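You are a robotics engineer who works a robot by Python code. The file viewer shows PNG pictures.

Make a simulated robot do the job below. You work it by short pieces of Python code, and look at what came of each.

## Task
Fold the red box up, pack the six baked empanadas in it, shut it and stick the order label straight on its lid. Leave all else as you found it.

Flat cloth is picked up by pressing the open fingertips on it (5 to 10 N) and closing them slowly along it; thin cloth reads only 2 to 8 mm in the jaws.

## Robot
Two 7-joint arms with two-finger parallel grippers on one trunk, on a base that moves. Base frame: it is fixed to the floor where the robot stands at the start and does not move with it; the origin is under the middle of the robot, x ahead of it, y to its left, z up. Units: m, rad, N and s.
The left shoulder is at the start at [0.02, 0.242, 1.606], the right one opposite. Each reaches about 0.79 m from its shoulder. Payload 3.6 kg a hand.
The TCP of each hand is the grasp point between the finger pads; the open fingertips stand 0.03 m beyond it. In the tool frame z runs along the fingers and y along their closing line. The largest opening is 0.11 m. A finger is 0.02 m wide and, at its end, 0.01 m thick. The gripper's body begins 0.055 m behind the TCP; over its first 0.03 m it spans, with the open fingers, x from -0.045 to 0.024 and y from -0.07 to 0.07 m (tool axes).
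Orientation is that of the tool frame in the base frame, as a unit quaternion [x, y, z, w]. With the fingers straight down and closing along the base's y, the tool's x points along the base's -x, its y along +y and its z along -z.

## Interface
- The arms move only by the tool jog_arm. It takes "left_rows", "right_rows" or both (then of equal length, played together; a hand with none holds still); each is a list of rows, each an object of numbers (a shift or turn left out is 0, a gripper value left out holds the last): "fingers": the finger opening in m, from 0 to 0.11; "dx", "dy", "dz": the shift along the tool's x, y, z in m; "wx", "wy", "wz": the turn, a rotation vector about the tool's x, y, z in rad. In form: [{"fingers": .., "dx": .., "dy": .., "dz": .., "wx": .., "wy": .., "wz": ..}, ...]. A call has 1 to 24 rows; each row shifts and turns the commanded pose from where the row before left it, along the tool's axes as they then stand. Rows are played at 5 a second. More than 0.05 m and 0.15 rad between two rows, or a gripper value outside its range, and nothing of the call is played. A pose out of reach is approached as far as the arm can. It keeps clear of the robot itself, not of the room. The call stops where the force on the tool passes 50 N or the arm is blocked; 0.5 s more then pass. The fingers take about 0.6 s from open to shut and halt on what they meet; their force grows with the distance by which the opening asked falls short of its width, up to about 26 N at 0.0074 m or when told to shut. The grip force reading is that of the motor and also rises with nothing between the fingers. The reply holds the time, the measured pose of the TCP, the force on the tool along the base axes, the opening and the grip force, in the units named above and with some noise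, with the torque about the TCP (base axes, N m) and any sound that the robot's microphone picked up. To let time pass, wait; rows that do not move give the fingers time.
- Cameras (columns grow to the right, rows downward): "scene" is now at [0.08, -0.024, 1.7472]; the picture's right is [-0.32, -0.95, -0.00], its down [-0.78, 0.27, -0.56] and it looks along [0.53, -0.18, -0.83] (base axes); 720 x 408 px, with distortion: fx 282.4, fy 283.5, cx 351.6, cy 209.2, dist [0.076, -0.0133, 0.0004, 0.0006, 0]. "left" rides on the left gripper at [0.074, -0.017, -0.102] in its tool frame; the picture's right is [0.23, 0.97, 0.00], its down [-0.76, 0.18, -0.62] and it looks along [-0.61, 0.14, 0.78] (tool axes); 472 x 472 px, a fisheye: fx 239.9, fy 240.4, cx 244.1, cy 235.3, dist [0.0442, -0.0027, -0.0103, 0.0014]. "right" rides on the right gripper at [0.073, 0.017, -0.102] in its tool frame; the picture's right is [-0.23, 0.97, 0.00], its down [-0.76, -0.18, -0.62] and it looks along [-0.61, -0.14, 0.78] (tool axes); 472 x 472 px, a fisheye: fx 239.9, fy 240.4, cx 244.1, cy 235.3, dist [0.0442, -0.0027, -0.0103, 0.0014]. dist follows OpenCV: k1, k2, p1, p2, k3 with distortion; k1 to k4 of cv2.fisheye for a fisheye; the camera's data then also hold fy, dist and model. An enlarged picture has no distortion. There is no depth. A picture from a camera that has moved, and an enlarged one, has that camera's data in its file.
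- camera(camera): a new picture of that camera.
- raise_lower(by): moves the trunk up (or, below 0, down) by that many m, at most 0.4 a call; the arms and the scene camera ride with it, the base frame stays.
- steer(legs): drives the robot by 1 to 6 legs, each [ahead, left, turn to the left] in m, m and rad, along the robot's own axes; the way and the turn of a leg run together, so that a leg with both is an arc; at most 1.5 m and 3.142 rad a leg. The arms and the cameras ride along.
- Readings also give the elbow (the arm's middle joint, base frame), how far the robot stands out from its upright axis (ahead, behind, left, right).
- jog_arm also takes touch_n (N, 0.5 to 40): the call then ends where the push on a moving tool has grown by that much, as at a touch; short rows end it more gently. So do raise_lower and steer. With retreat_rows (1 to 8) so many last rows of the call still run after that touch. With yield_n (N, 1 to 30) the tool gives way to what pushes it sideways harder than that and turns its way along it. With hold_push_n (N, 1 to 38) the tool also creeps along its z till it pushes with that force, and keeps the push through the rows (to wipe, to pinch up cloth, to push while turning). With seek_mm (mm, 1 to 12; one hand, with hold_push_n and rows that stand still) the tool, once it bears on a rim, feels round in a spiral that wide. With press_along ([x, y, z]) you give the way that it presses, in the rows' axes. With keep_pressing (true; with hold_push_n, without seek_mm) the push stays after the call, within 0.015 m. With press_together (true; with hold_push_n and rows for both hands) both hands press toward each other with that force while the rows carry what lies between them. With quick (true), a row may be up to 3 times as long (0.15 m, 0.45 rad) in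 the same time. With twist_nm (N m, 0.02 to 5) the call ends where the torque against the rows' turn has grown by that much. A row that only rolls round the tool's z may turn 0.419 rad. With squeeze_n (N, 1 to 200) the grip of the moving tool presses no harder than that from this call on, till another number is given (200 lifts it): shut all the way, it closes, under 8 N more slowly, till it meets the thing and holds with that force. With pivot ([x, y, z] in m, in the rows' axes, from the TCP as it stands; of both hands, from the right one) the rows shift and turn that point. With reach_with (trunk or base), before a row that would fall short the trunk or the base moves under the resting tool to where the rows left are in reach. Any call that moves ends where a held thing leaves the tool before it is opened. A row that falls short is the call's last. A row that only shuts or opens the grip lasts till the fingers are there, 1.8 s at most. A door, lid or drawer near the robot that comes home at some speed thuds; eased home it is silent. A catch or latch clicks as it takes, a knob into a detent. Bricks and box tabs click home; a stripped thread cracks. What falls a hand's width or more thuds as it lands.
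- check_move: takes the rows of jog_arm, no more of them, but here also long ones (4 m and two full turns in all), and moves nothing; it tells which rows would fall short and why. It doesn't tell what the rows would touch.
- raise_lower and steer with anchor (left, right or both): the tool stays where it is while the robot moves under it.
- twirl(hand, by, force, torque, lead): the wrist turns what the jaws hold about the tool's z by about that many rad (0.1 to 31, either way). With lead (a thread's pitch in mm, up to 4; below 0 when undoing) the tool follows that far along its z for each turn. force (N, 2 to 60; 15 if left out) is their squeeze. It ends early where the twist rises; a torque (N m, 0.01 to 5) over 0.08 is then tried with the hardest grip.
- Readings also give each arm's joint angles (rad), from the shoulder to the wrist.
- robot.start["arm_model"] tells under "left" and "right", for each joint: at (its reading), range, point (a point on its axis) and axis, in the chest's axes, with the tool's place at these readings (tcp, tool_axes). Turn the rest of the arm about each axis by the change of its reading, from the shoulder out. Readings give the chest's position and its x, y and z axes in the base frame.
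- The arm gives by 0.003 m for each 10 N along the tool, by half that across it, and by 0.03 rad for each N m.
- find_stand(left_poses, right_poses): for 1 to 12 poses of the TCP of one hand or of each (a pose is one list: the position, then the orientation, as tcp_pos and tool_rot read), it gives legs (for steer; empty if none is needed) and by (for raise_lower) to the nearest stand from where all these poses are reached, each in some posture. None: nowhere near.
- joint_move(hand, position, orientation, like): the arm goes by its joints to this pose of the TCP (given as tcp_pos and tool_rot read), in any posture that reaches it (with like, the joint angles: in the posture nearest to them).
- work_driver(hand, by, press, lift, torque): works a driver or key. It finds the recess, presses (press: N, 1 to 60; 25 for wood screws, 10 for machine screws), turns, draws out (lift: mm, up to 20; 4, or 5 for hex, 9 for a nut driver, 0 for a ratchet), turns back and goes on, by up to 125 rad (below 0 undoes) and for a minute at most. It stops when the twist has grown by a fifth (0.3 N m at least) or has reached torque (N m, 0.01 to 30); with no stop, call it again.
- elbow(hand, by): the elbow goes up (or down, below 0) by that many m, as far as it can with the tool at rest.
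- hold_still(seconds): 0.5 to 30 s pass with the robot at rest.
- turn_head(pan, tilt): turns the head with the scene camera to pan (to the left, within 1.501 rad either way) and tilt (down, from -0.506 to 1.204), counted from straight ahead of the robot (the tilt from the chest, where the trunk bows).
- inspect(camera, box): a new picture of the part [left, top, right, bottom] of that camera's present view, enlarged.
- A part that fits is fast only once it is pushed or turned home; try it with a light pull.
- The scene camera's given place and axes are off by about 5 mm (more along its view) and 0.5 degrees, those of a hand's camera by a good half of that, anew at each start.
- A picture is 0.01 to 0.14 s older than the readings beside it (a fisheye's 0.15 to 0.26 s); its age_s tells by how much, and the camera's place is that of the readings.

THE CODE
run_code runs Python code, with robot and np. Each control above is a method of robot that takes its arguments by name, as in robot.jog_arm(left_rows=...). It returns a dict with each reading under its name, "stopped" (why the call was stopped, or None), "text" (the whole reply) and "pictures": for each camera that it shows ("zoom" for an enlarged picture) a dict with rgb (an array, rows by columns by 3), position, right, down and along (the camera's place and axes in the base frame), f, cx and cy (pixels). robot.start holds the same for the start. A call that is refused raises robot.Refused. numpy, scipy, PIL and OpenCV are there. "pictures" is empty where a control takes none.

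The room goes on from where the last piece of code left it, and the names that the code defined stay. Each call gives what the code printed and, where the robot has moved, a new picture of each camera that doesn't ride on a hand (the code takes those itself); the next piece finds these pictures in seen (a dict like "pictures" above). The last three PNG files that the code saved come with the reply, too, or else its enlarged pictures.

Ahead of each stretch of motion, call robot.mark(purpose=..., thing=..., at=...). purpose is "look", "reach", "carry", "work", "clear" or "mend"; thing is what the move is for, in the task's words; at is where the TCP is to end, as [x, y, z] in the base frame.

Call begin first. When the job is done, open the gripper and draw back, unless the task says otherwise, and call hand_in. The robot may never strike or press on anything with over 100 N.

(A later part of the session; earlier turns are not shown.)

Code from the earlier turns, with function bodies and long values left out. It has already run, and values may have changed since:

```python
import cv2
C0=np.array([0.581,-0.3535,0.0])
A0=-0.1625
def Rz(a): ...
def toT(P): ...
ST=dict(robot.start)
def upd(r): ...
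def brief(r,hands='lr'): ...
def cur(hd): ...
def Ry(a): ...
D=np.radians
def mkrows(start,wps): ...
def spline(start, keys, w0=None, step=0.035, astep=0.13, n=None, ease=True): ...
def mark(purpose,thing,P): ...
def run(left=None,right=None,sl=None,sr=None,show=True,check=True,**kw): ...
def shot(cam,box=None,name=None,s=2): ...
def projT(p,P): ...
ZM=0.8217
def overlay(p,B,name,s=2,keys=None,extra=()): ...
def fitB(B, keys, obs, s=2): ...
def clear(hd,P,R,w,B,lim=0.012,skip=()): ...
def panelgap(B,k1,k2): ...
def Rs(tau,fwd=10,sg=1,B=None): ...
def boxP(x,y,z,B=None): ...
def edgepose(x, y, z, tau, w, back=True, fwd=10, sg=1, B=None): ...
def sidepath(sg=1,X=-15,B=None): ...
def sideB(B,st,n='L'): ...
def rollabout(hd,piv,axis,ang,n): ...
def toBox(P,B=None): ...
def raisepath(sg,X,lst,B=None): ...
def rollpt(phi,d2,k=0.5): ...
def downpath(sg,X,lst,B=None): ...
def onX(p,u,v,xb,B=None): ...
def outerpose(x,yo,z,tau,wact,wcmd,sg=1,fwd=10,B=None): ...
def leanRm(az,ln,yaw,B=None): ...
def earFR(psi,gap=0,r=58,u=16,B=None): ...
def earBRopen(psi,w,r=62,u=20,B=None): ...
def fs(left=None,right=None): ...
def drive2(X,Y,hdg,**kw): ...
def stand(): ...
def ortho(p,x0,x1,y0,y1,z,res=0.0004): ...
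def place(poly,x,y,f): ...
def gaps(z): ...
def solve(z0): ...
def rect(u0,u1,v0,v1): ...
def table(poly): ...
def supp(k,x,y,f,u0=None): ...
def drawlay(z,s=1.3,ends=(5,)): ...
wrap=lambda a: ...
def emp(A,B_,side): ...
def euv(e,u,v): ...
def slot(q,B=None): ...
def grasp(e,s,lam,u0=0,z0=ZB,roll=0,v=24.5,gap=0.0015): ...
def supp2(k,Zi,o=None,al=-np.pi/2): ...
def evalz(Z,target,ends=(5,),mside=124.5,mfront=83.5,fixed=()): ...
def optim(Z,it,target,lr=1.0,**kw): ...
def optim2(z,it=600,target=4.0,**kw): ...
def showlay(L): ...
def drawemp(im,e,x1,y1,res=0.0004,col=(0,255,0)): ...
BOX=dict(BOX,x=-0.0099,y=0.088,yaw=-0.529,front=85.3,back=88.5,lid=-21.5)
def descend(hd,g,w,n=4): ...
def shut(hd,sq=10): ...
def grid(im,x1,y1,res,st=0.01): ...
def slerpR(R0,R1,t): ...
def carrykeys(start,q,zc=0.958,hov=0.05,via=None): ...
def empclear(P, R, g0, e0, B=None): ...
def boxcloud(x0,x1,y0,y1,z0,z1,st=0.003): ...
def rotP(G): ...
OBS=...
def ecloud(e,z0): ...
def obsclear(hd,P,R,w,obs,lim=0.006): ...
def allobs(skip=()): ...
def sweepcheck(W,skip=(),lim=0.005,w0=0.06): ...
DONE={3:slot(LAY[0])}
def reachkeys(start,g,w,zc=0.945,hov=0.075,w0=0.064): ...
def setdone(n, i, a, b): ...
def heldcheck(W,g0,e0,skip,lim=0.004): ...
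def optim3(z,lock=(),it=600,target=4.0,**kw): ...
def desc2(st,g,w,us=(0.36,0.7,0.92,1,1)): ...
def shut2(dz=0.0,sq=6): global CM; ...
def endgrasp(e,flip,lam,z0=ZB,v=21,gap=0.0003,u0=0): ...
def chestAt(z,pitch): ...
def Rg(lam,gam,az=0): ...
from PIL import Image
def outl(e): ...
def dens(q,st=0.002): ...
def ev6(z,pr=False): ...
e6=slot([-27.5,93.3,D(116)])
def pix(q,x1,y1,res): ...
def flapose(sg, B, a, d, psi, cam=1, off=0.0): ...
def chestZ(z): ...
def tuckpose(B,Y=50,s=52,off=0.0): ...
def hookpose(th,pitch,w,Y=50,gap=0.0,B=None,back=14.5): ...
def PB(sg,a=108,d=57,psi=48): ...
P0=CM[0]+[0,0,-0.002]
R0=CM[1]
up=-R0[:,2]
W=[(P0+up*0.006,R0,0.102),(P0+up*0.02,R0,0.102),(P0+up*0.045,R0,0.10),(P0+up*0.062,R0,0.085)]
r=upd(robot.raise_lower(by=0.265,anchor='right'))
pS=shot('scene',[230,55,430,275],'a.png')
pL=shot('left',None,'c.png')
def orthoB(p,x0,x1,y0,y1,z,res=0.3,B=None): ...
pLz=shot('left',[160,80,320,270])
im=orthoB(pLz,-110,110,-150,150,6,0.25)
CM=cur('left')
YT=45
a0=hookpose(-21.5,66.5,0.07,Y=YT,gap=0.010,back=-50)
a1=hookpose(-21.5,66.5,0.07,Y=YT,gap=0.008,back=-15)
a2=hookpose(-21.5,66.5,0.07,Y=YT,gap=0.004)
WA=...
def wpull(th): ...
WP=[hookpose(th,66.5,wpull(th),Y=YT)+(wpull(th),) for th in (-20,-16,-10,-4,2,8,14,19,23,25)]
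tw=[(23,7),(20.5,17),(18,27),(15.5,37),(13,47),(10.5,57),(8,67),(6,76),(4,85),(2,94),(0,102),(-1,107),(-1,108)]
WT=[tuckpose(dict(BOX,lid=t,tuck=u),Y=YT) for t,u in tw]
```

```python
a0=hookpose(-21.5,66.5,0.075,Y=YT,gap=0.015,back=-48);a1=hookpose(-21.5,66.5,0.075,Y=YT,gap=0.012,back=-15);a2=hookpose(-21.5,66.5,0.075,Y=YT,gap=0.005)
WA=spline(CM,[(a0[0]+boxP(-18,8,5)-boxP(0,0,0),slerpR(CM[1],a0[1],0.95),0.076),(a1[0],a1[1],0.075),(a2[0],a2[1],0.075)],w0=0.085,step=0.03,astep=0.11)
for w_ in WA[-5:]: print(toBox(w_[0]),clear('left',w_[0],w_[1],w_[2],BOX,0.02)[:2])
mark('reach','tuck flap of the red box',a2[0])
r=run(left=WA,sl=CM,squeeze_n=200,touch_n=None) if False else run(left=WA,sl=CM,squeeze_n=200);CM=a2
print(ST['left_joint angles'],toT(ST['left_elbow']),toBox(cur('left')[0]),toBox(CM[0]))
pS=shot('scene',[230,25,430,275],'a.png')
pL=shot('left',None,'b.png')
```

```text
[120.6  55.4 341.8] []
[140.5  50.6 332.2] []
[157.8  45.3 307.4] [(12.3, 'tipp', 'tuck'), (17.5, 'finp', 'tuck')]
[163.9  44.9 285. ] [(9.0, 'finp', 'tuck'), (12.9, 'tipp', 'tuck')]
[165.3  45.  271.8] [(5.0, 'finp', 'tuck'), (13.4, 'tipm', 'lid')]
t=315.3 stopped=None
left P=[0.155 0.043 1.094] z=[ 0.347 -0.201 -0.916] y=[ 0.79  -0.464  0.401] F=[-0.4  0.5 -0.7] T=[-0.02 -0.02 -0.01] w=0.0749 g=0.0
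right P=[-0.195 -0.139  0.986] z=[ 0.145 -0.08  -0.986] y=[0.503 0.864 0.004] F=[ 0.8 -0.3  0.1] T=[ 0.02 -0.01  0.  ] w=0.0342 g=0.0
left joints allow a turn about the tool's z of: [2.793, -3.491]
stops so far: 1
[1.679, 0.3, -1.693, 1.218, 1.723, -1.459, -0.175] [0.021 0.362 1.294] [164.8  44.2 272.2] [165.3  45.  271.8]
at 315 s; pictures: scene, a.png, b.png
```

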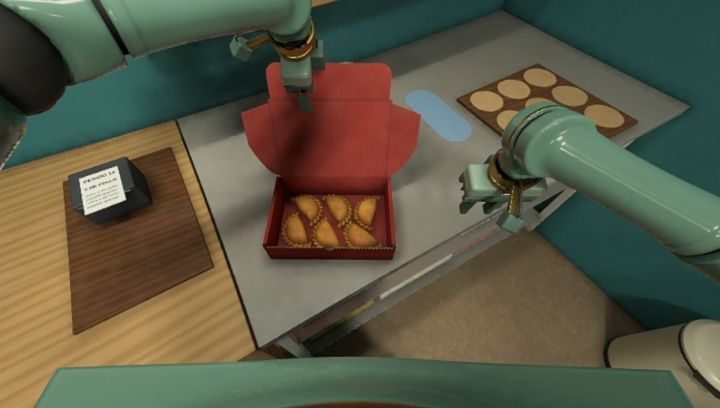

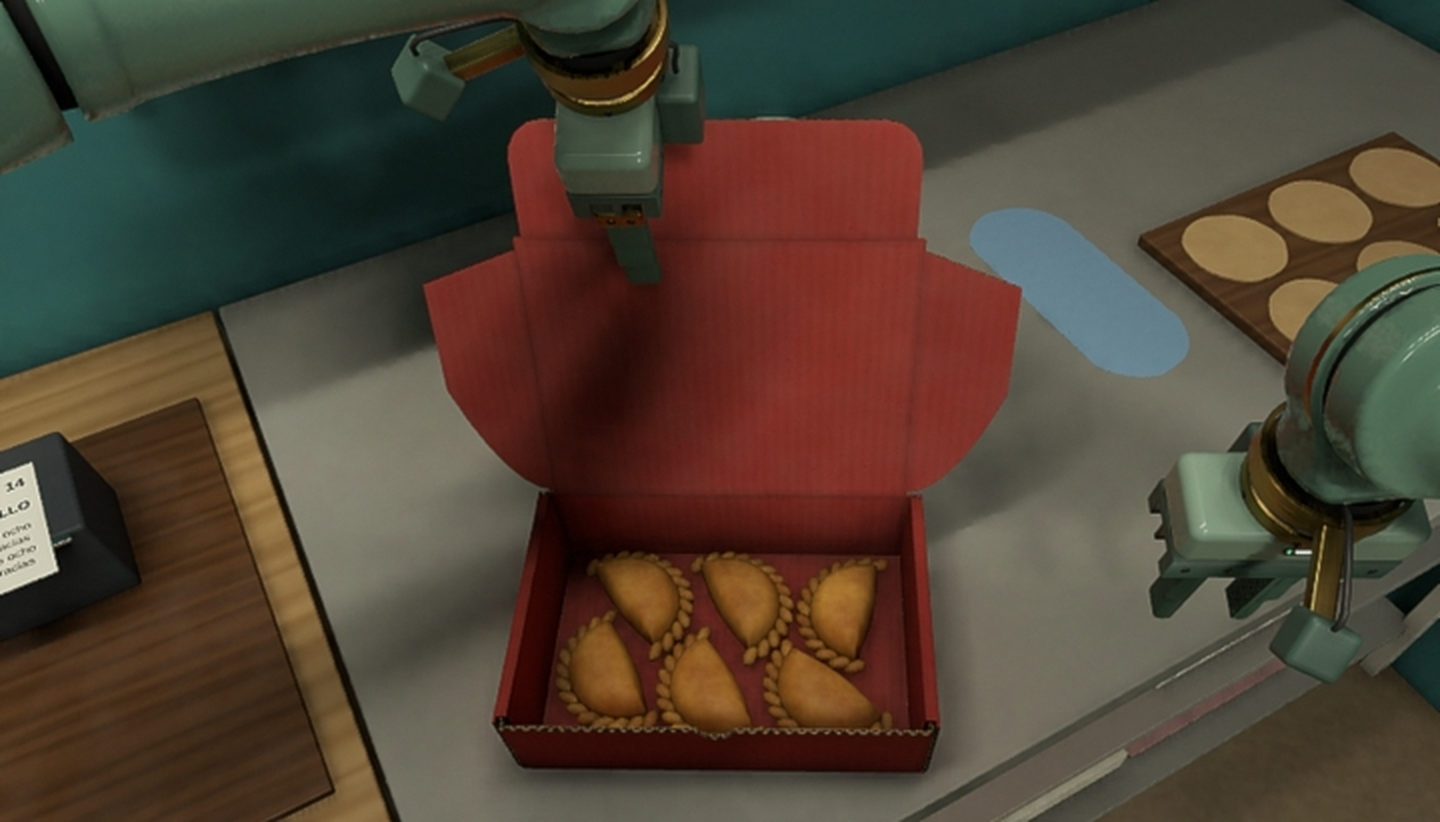

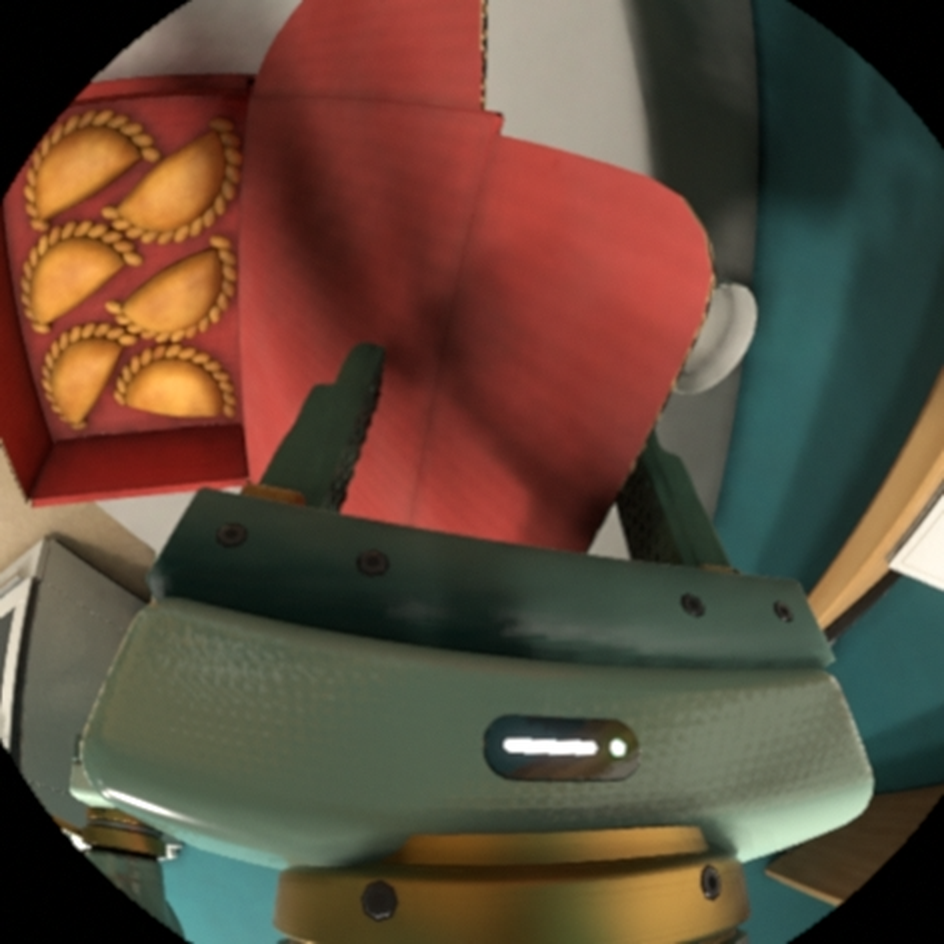

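```python
WP=[hookpose(th,66.5,wpull(th),Y=YT)+(wpull(th),) for th in (-20,-16,-10,-4,2,8,14,19,23)]
gT=tuckpose(dict(BOX,lid=25),Y=YT)
WP+=[(gT[0],gT[1],0.008),(gT[0],gT[1],0.0),(gT[0],gT[1],0.0)]
mark('work','lid of the red box',gT[0])
r=run(left=WP,sl=CM);CM=gT
print(toBox(cur('left')[0]),toBox(CM[0]))
pS=shot('scene',[230,25,430,275],'a.png')
pL=shot('left',None,'b.png')
overlay(pS,dict(BOX,lid=25),'a.png',keys=('lid','tuck','dL','dR','front','t1L','t1R'))
overlay(pL,dict(BOX,lid=25),'b.png',keys=('lid','tuck','dL','dR','front','t1L','t1R'))
```

```text
t=318.3 stopped=None
left P=[0.014 0.126 1.104] z=[ 0.343 -0.202 -0.917] y=[ 0.791 -0.464  0.398] F=[ 0.5 -0.3  1.4] T=[ 0.01 -0.02  0.  ] w=0.0023 g=26.3
right P=[-0.195 -0.139  0.986] z=[ 0.145 -0.08  -0.986] y=[0.503 0.864 0.004] F=[-0.5  0.1 -0.1] T=[-0.06 -0.02 -0.03] w=0.0342 g=0.1
left joints allow a turn about the tool's z of: [3.491, -2.618]
stops so far: 1
[  1.2  45.1 282. ] [  0.9  45.  283.3]
at 318 s; pictures: scene, a.png, b.png
```

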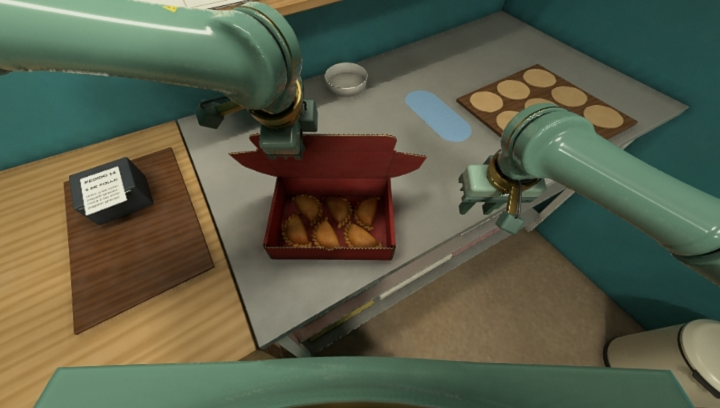

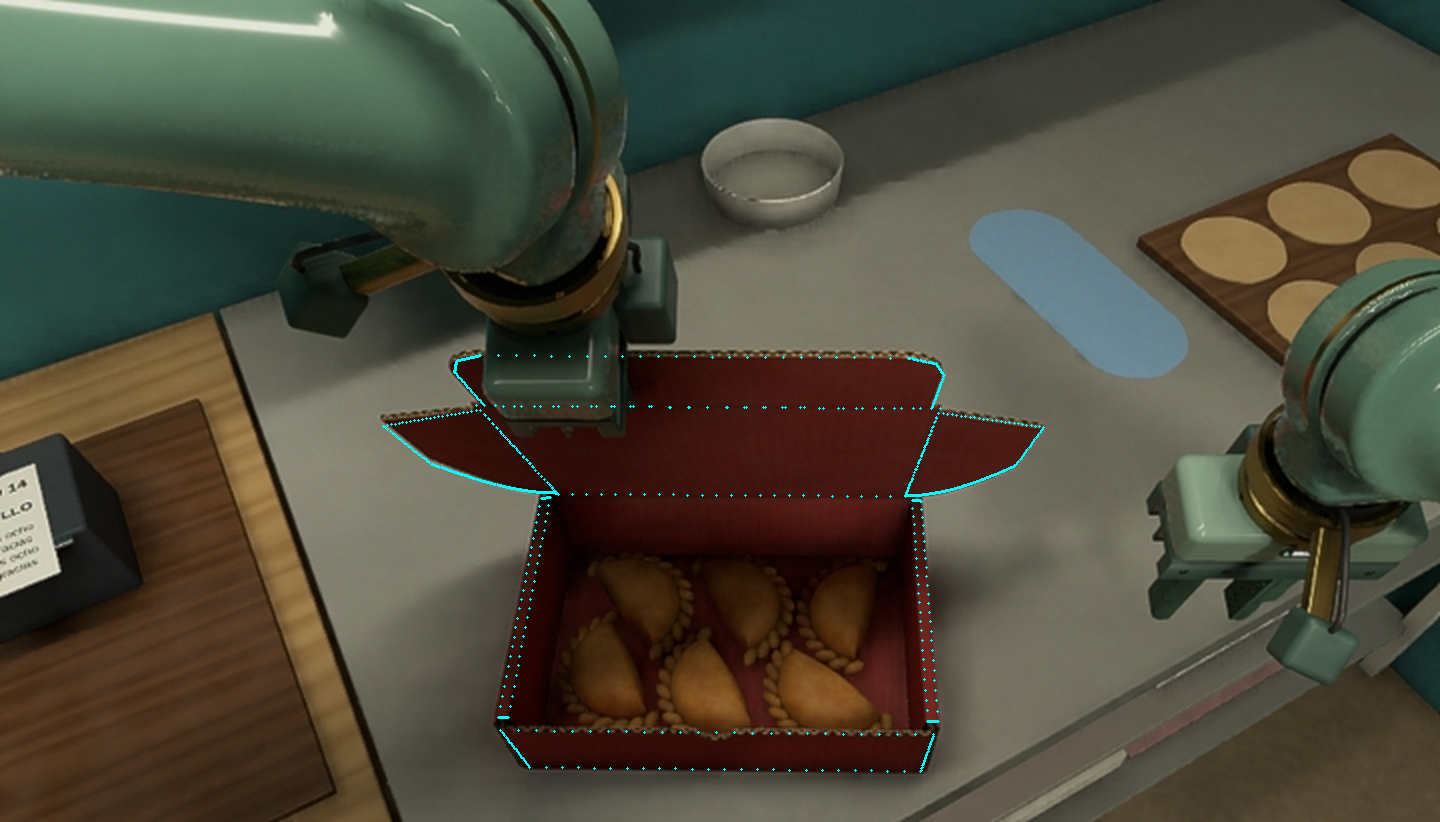

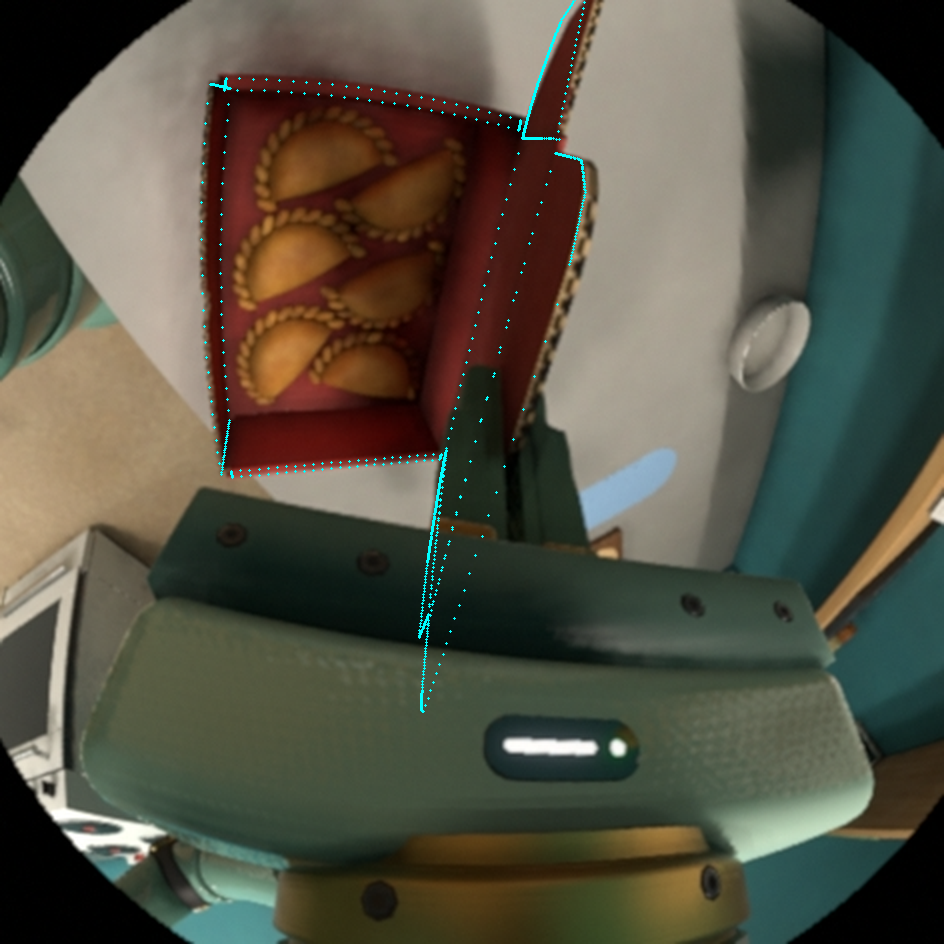

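```python
tw=[(24,4),(22,13),(19.5,23),(17,33),(14.5,43),(12,53),(9.5,63),(7.5,72),(5.5,81),(3.5,90),(2,98),(1,105),(1,108)]
WT=[tuckpose(dict(BOX,lid=t,tuck=u),Y=YT) for t,u in tw]
mark('work','tuck flap of the red box',WT[-1][0])
r=run(left=WT,sl=CM);CM=WT[-1]
print(toBox(cur('left')[0]),toBox(CM[0]),ST['left_joint angles'],toT(ST['left_elbow']))
pS=shot('scene',[230,55,430,275],'a.png')
pL=shot('left',None,'b.png')
overlay(pS,dict(BOX,lid=1,tuck=108),'a.png',keys=('lid','tuck','dL','dR','front','t1L','t1R'))
overlay(pL,dict(BOX,lid=1,tuck=108),'b.png',keys=('lid','tuck','dL','dR','front','t1L','t1R'))
```

```text
t=321.4 stopped=None
left P=[0.051 0.104 1.056] z=[ 0.823 -0.483  0.299] y=[-0.259  0.15   0.954] F=[-0.4 -0.2 -0.8] T=[0.17 0.22 0.15] w=0.0024 g=26.6
right P=[-0.195 -0.14   0.986] z=[ 0.145 -0.08  -0.986] y=[0.503 0.864 0.004] F=[-0.2 -0.5  0.5] T=[ 0.03 -0.01 -0.02] w=0.0342 g=0.1
left joints allow a turn about the tool's z of: [5.061, -2.618]
stops so far: 1
[ 44.3  44.  233.9] [ 44.5  45.  234.7] [1.335, 0.349, -2.213, 1.77, 0.136, -2.316, 1.433] [0.004 0.393 1.18 ]
at 321 s; pictures: scene, a.png, b.png
```

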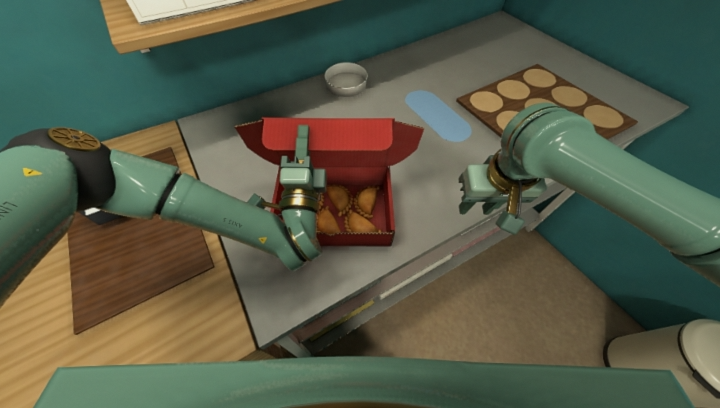

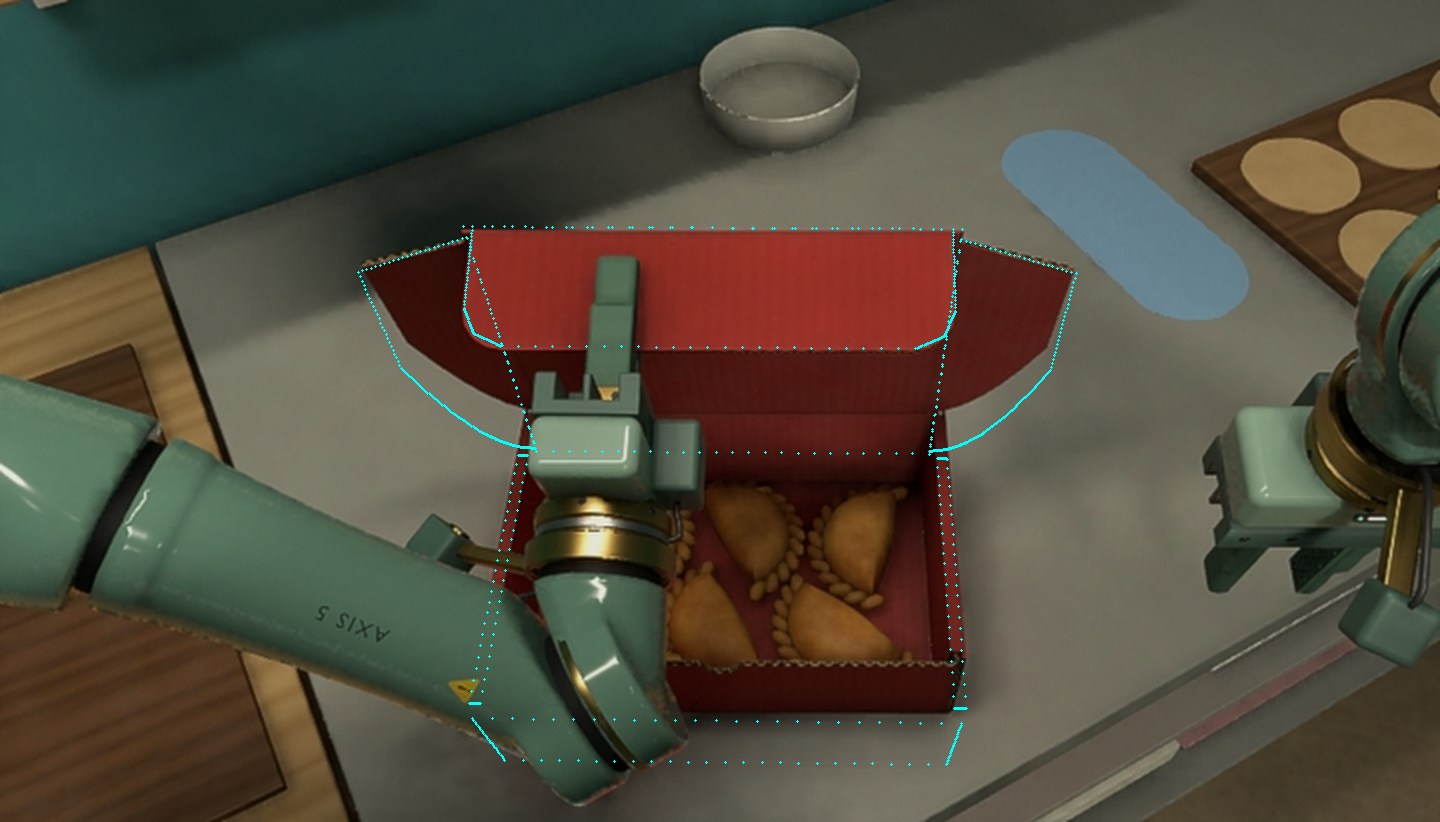

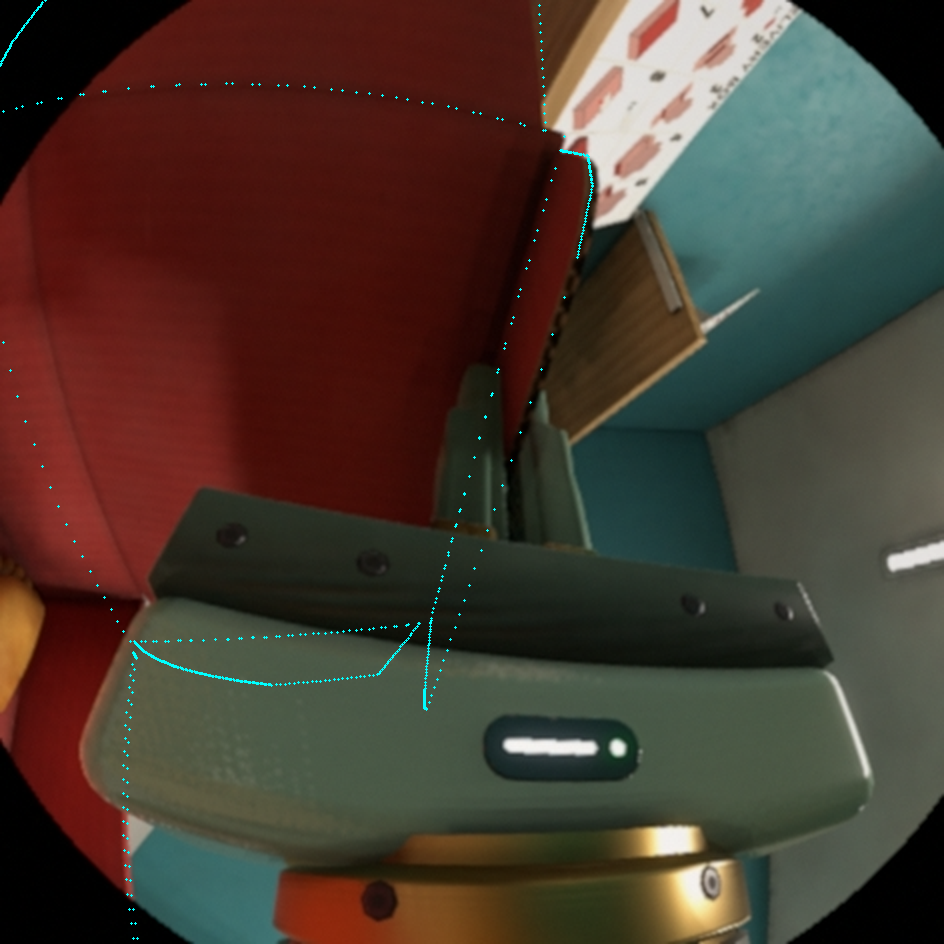

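```python
pS=shot('scene',[255,95,405,260],'a.png')
print(pS['rgb'].shape)
```

```text
(411, 720, 3)
at 321 s; pictures: a.png
```

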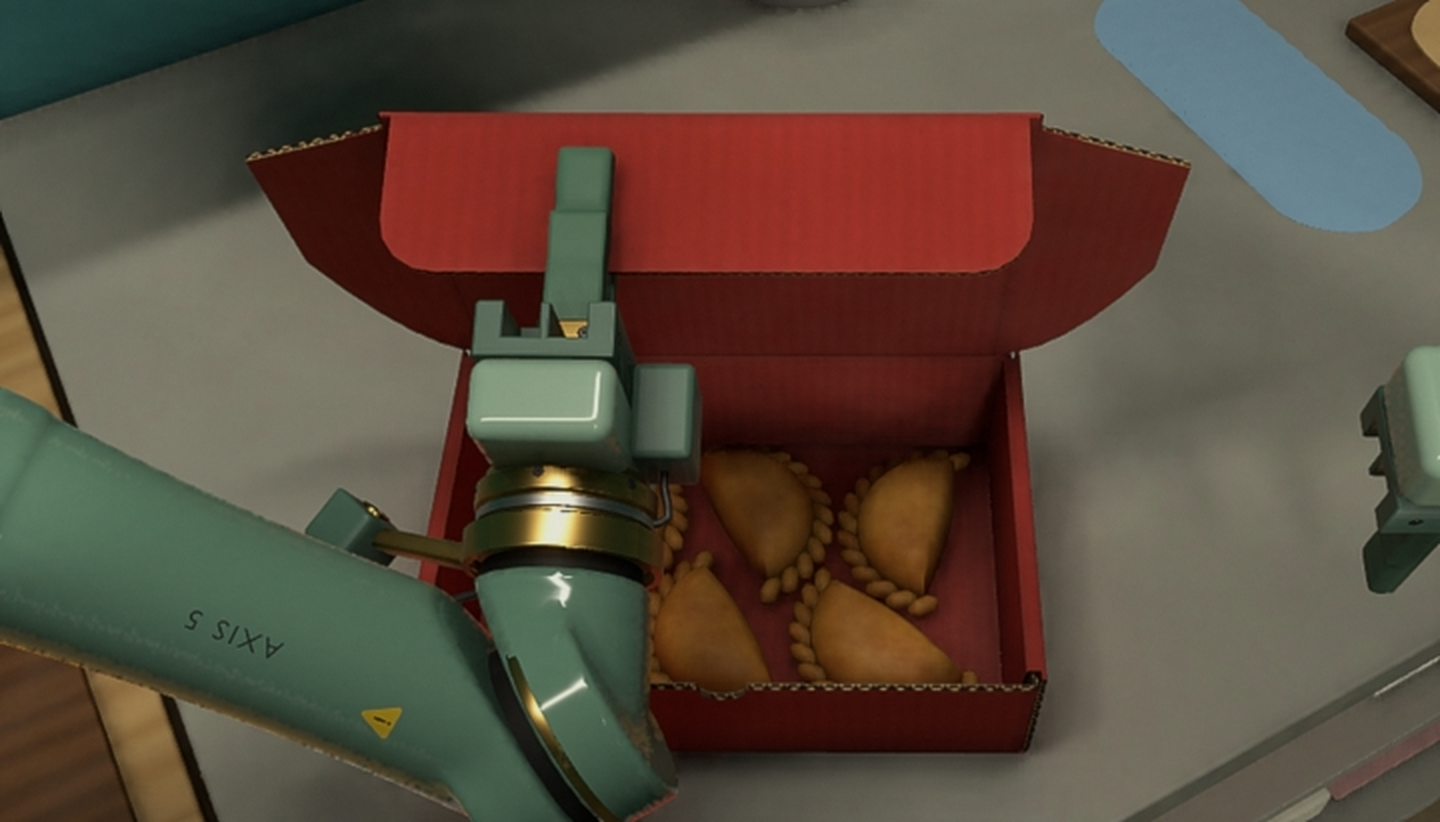

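```python
obs=[(pS,'dL',312.5,190,0,247,160),(pS,'dR',312.5,-190,0,1190,166),(pS,'lid',341,126.7,0,380,114),(pS,'lid',341,-126.7,0,1042,116),
     (pS,'dL',240,190,0,305,262),(pS,'dR',240,-190,0,1156,266),(pS,'dR',166,-126.7,0,1010,353),(pS,'sR',-92.5,-211.3,-1.5,1047,679),(pS,'sR',-92.5,-138,-1.5,1030,750),(pS,'tuck',407.5,-102,0,985,273),(pS,'tuck',407.5,102,0,428,271)]
B1=fitB(dict(BOX,lid=10,tuck=98),['x','y','yaw','lid','tuck'],obs)
B2=fitB(dict(BOX,lid=10,tuck=98),['x','y','yaw','lid','tuck','back','pitch','z'],obs)
print(toBox([B1['x'],B1['y'],ZM]))
overlay(pS,B1,'a.png',keys=('lid','tuck','dL','dR','front','t1L','t1R'))
```

```text
{'x': 0.0207, 'y': 0.0692, 'yaw': -0.5296, 'lid': 12.6253, 'tuck': 94.3998} res [ 1.   1.8  0.6 -0.3  2.3 -0.   0.4  0.8  2.9  1.4 -0.9  0.4 -6.9 -1.7 -0.1  0.4 -1.3  1.5 -1.6 -0.3  2.2 -1.2]
{'x': 0.0212, 'y': 0.0687, 'yaw': -0.5318, 'lid': 9.1099, 'tuck': 95.0844, 'back': 91.3865, 'pitch': -0.585, 'z': 0.0028} res [-1.2  1.   2.6 -0.5  0.6 -1.   1.7  0.3  1.2  1.1  0.8  0.8 -6.  -1.1  0.2 -0.3 -1.1  0.3 -0.8  0.4  0.7 -1. ]
[35.9 -0.8  0. ]
at 321 s; pictures: a.png
```

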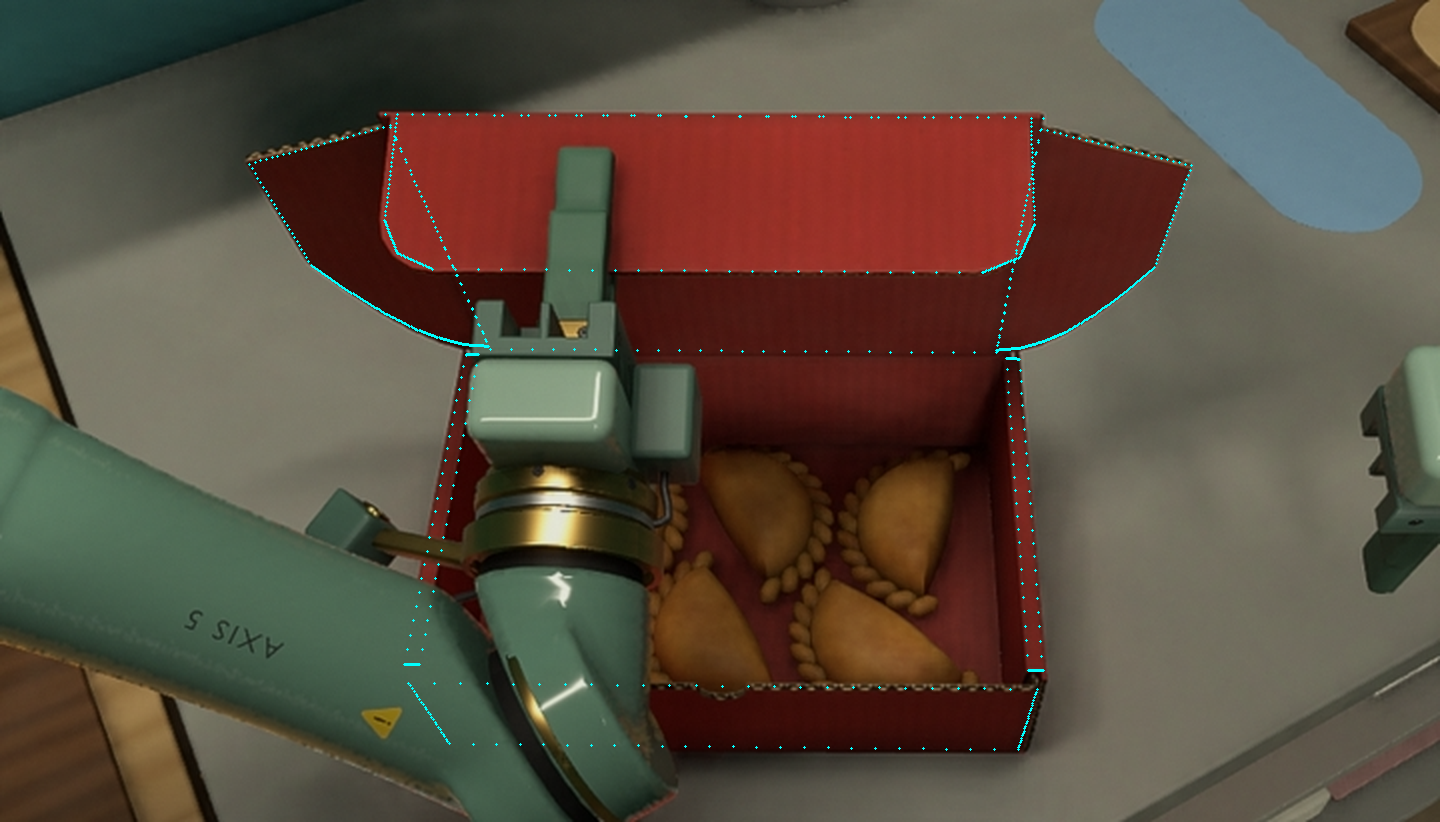

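```python
BOX0=dict(BOX);BOX=dict(B1,lid=11.0,tuck=52,dL=1.7,dR=0)
WU=[tuckpose(dict(BOX,lid=12,tuck=u),Y=YT+0.8)+(w,) for u,w in ((92,None),(84,None),(76,None),(68,None),(60,None),(55,0.014))]
print(toBox(CM[0]),[toBox(w_[0]) for w_ in WU])
gU=tuckpose(dict(BOX,lid=12,tuck=54),Y=YT+0.8)
WU+=[(gU[0]-gU[1][:,2]*0.004,gU[1],0.03),(gU[0]-gU[1][:,2]*0.025,gU[1],0.034),(gU[0]-gU[1][:,2]*0.055,gU[1],0.034)]
FA,FD,FP=108,57,48
pre=[flapose(sg,BOX,FA,FD,FP,off=0.07) for sg in (1,-1)]
st=WU[-1][:2]
WL=spline(st,[(boxP(-45,110,290),slerpR(st[1],pre[0][1],0.3),0.034),(boxP(0,195,275),slerpR(st[1],pre[0][1],0.68),0.034),(pre[0][0],pre[0][1],0.034)],w0=0.034,step=0.03,astep=0.11)
sr=cur('right');print(toBox(sr[0]),toBox(pre[0][0]),toBox(pre[1][0]),toBox(st[0]))
WR=spline(sr,[((sr[0]+pre[1][0])/2+boxP(0,-12,12)-boxP(0,0,0),slerpR(sr[1],pre[1][1],0.55),0.034),(pre[1][0],pre[1][1],0.034)],w0=0.034,n=len(WL))
print(len(WL),max(np.linalg.norm([r_['wx'],r_['wy'],r_['wz']]) for r_ in mkrows(sr,WR)))
for w_,v_ in zip(WL,WR):
    cl=sorted(sum([clear('left',w_[0],w_[1],0.034,dict(BOX,lid=t,tuck=u),0.025) for t,u in ((6,48),(15,56))],[]))[:1]
    cr=sorted(sum([clear('right',v_[0],v_[1],0.034,dict(BOX,lid=t,tuck=u),0.025) for t,u in ((6,48),(15,56))],[]))[:1]
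    print(toBox(w_[0]),cl,obsclear('left',w_[0],w_[1],0.034,OBS,0.05)[:1],toBox(v_[0]),cr)
L=mkrows(CM,WU[::2]+WL[::2]+[WL[-1]]);Rr=[{'dx':0.}]*len(WU[::2])+mkrows(sr,WR[::2]+[WR[-1]])
print(robot.check_move(left_rows=L,right_rows=Rr)['text'])
```

```text
[  8.5  45.8 234.7] [array([  9.4,  45.8, 236.1]), array([  8.3,  45.8, 243.3]), array([  8.2,  45.8, 250.6]), array([  9.2,  45.8, 257.8]), array([ 11.1,  45.8, 264.8]), array([ 12.8,  45.8, 269. ])]
[ -80.5 -289.   164. ] [ 63.1 230.5 230. ] [  66.1 -230.5  230.5] [-36.5  45.8 293.5]
13 0.14252980575435412
[-40.5  56.5 293.3] [(10.2, 'tipm', 'tuck')] [] [ -74.5 -289.   169. ] []
[-44.6  74.9 292.6] [(16.7, 'tipm', 'tuck')] [] [ -63.9 -288.4  177.1] []
[-45.9  93.2 291.4] [(15.6, 'tipp', 'tuck')] [] [ -52.8 -287.   184.7] []
[-44.9 110.5 290. ] [(13.5, 'tipp', 'tuck')] [] [ -41.4 -284.7  191.8] []
[-40.9 129.8 288.1] [(13.2, 'tipp', 'tuck')] [] [ -29.8 -281.4  198.3] []
[-32.9 151.6 285.4] [(19.2, 'tipp', 'tuck')] [] [ -18.1 -277.   204.2] []
[-21.6 172.6 281.9] [] [] [  -6.6 -271.4  209.5] []
[ -7.7 189.3 277.5] [] [] [   5.4 -264.9  214.4] []
[  8.2 199.8 271.7] [] [] [  18.4 -257.8  218.9] []
[ 24.4 209.2 262.2] [(24.2, 'tipp', 'dL')] [] [  32.1 -250.1  222.9] []
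[ 41.  218.6 249.5] [(16.5, 'tipp', 'dL')] [] [  46.5 -241.9  226.6] []
[ 55.3 226.4 237. ] [(9.3, 'tipp', 'dL')] [(32.0, 'body', 'shelf')] [  59.2 -234.5  229.3] [(16.9, 'tipm', 'dR')]
[ 63.1 230.5 230. ] [(12.6, 'tipp', 'dL')] [(18.6, 'body', 'shelf')] [  66.1 -230.5  230.5] [(12.2, 'tipm', 'dR')]
every row is in reach
at 321 s; pictures: scene
```

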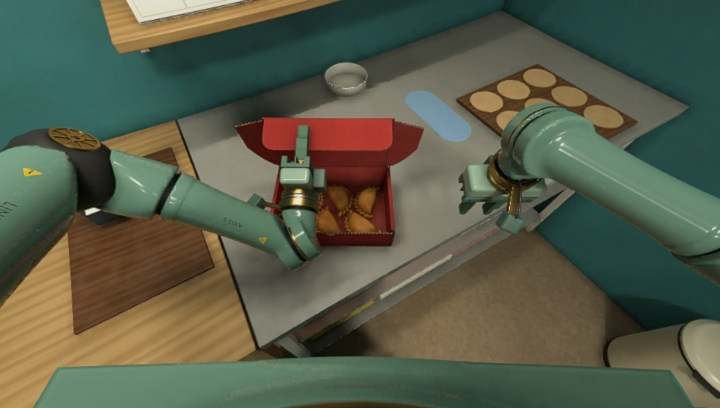

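```python
mark('clear','tuck flap of the red box',WU[-1][0])
r=run(left=WU,sl=CM,show=True);CM=WU[-1][:2]
pS=shot('scene',[230,55,430,275],'a.png')
pL=shot('left',None,'b.png')
overlay(pS,BOX,'a.png',keys=('lid','tuck','dL','dR','front','t1L','t1R'))
overlay(pL,BOX,'b.png',keys=('lid','tuck','dL','dR','front','t1L','t1R'))
```

```text
t=323.7 stopped=None
left P=[0.011 0.127 1.114] z=[ 0.779 -0.459 -0.427] y=[ 0.367 -0.217  0.904] F=[0.1 0.3 0.4] T=[-0.02 -0.02 -0.02] w=0.0340 g=0.1
right P=[-0.195 -0.139  0.986] z=[ 0.145 -0.08  -0.986] y=[0.503 0.864 0.004] F=[-0.1  1.  -0.4] T=[-0.03  0.01  0.  ] w=0.0342 g=0.1
left joints allow a turn about the tool's z of: [4.538, -3.665]
stops so far: 1
at 324 s; pictures: scene, a.png, b.png
```

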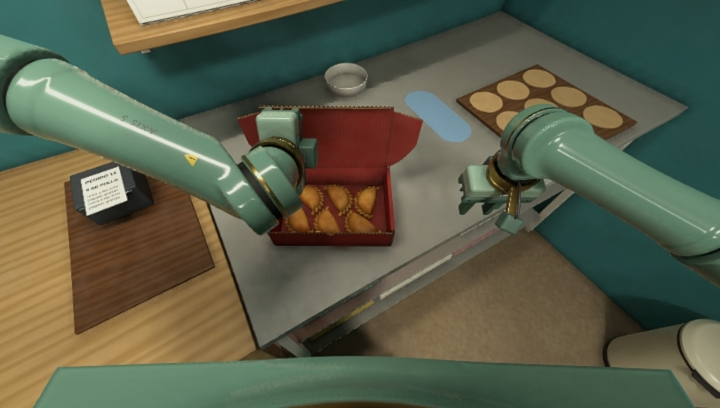

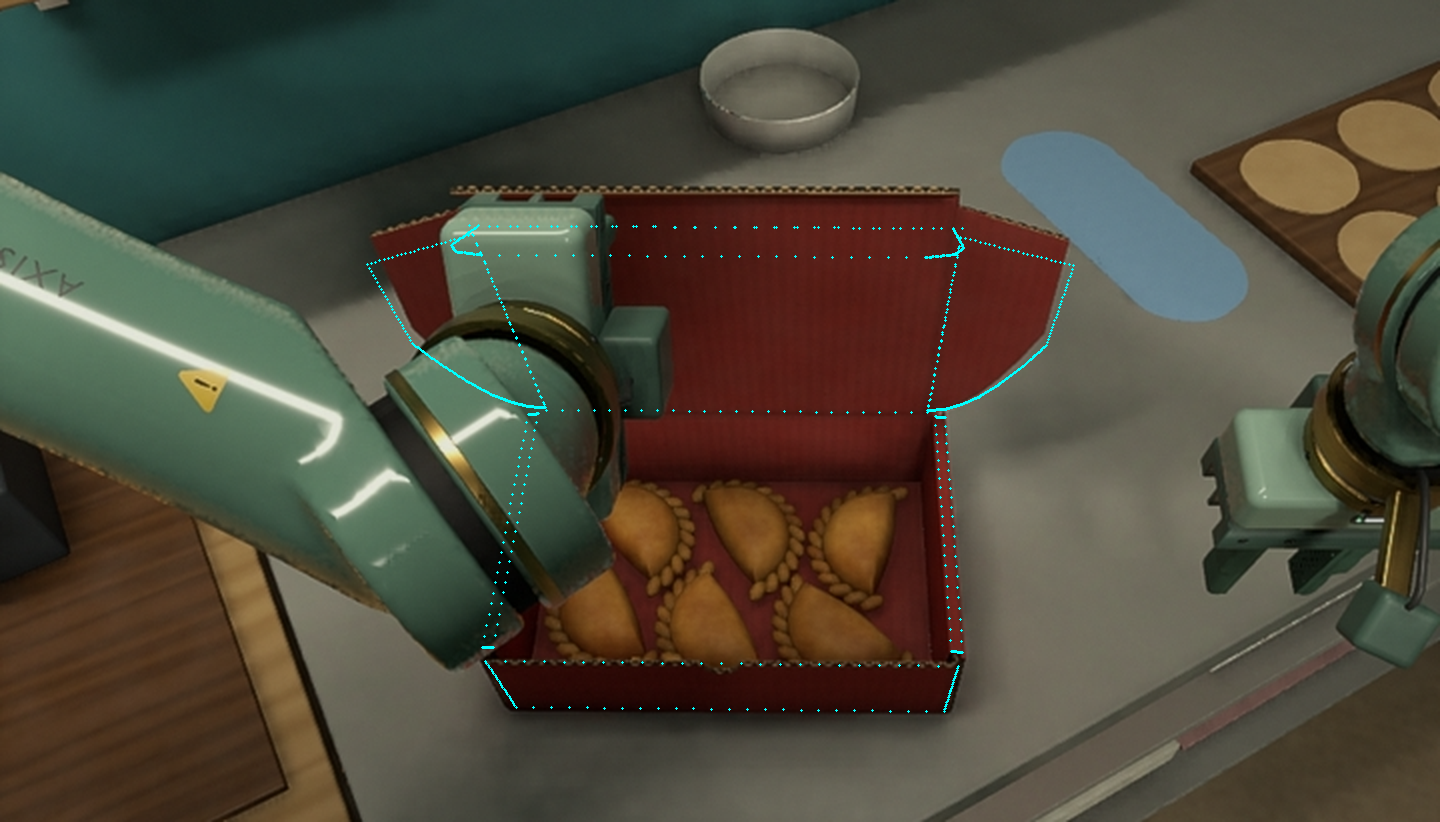

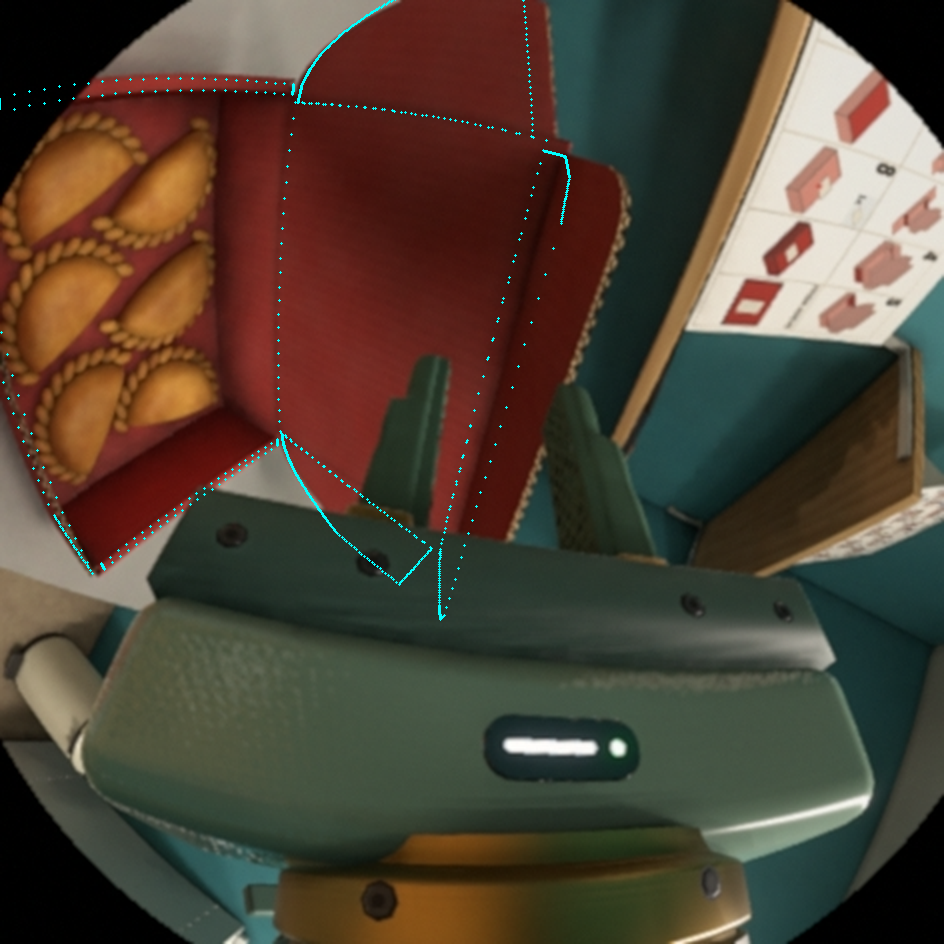

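```python
obs=[(pS,'dL',312.5,190,0,372,236),(pS,'dR',312.5,-190,0,1069,240),(pS,'lid',341,-126.7,0,959,196),(pS,'dR',240,-190,0,1040,328),(pS,'sR',-92.5,-211.3,-1.5,965,656),(pS,'sR',-92.5,-138,-1.5,953,711),(pS,'sL',-92.5,138,-1.5,510,707),(pS,'sL',-92.5,211.3,-1.5,479,653),
     (pS,'tuck',407.5,-102,0,930,190),(pL,'tuck',407.5,102,0,626,215),(pL,'lid',341,126.7,0,568,142),(pL,'lid',163.3,-126.7,0,281,434),(pL,'dL',166,126.7,0,299,100)]
B1=fitB(dict(BOX,lid=4,tuck=50),['x','y','yaw','lid','tuck'],obs)
overlay(pS,B1,'a.png',keys=('lid','tuck','dL','dR','front','t1L','t1R'))
pF=shot('scene',None)
def drawline(p,name,segs,s=2):
    im=np.array(Image.fromarray(p['rgb']).resize((p['rgb'].shape[1]*s,p['rgb'].shape[0]*s),Image.LANCZOS))
    for a,b in segs:
        Q_=np.linspace(a,b,40);ok=((Q_@Rz(A0).T+C0-p['position'])@p['along'])>0.02
        for uv in ((projT(p,Q_)+0.5)*s-0.5)[ok]:
            if abs(uv).max()<5000: cv2.circle(im,(int(round(uv[0])),int(round(uv[1]))),1,(0,255,255),-1)
    Image.fromarray(im).save(name)
segs=[((0.315,0.32,z),(0.315,-0.3,z)) for z in (1.137,1.157)]+[((0.315,0.32,1.157),(0.56,0.32,1.157))]
drawline(pL,'b.png',segs);drawline(pF,'c.png',segs)
```

```text
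{'x': 0.0225, 'y': 0.0695, 'yaw': -0.5271, 'lid': 4.0386, 'tuck': 47.1404} res [-0.6  0.6 -0.9 -1.2 -1.  -0.6  1.   1.2 -0.7  0.  -1.8  0.2 -1.6  0.3 -1.1 -0.4 -4.1 -0.7 -2.6  7.  -0.6  0.9 -0.1 -2.5  0.2  0.2]
at 324 s; pictures: a.png, b.png, c.png
```

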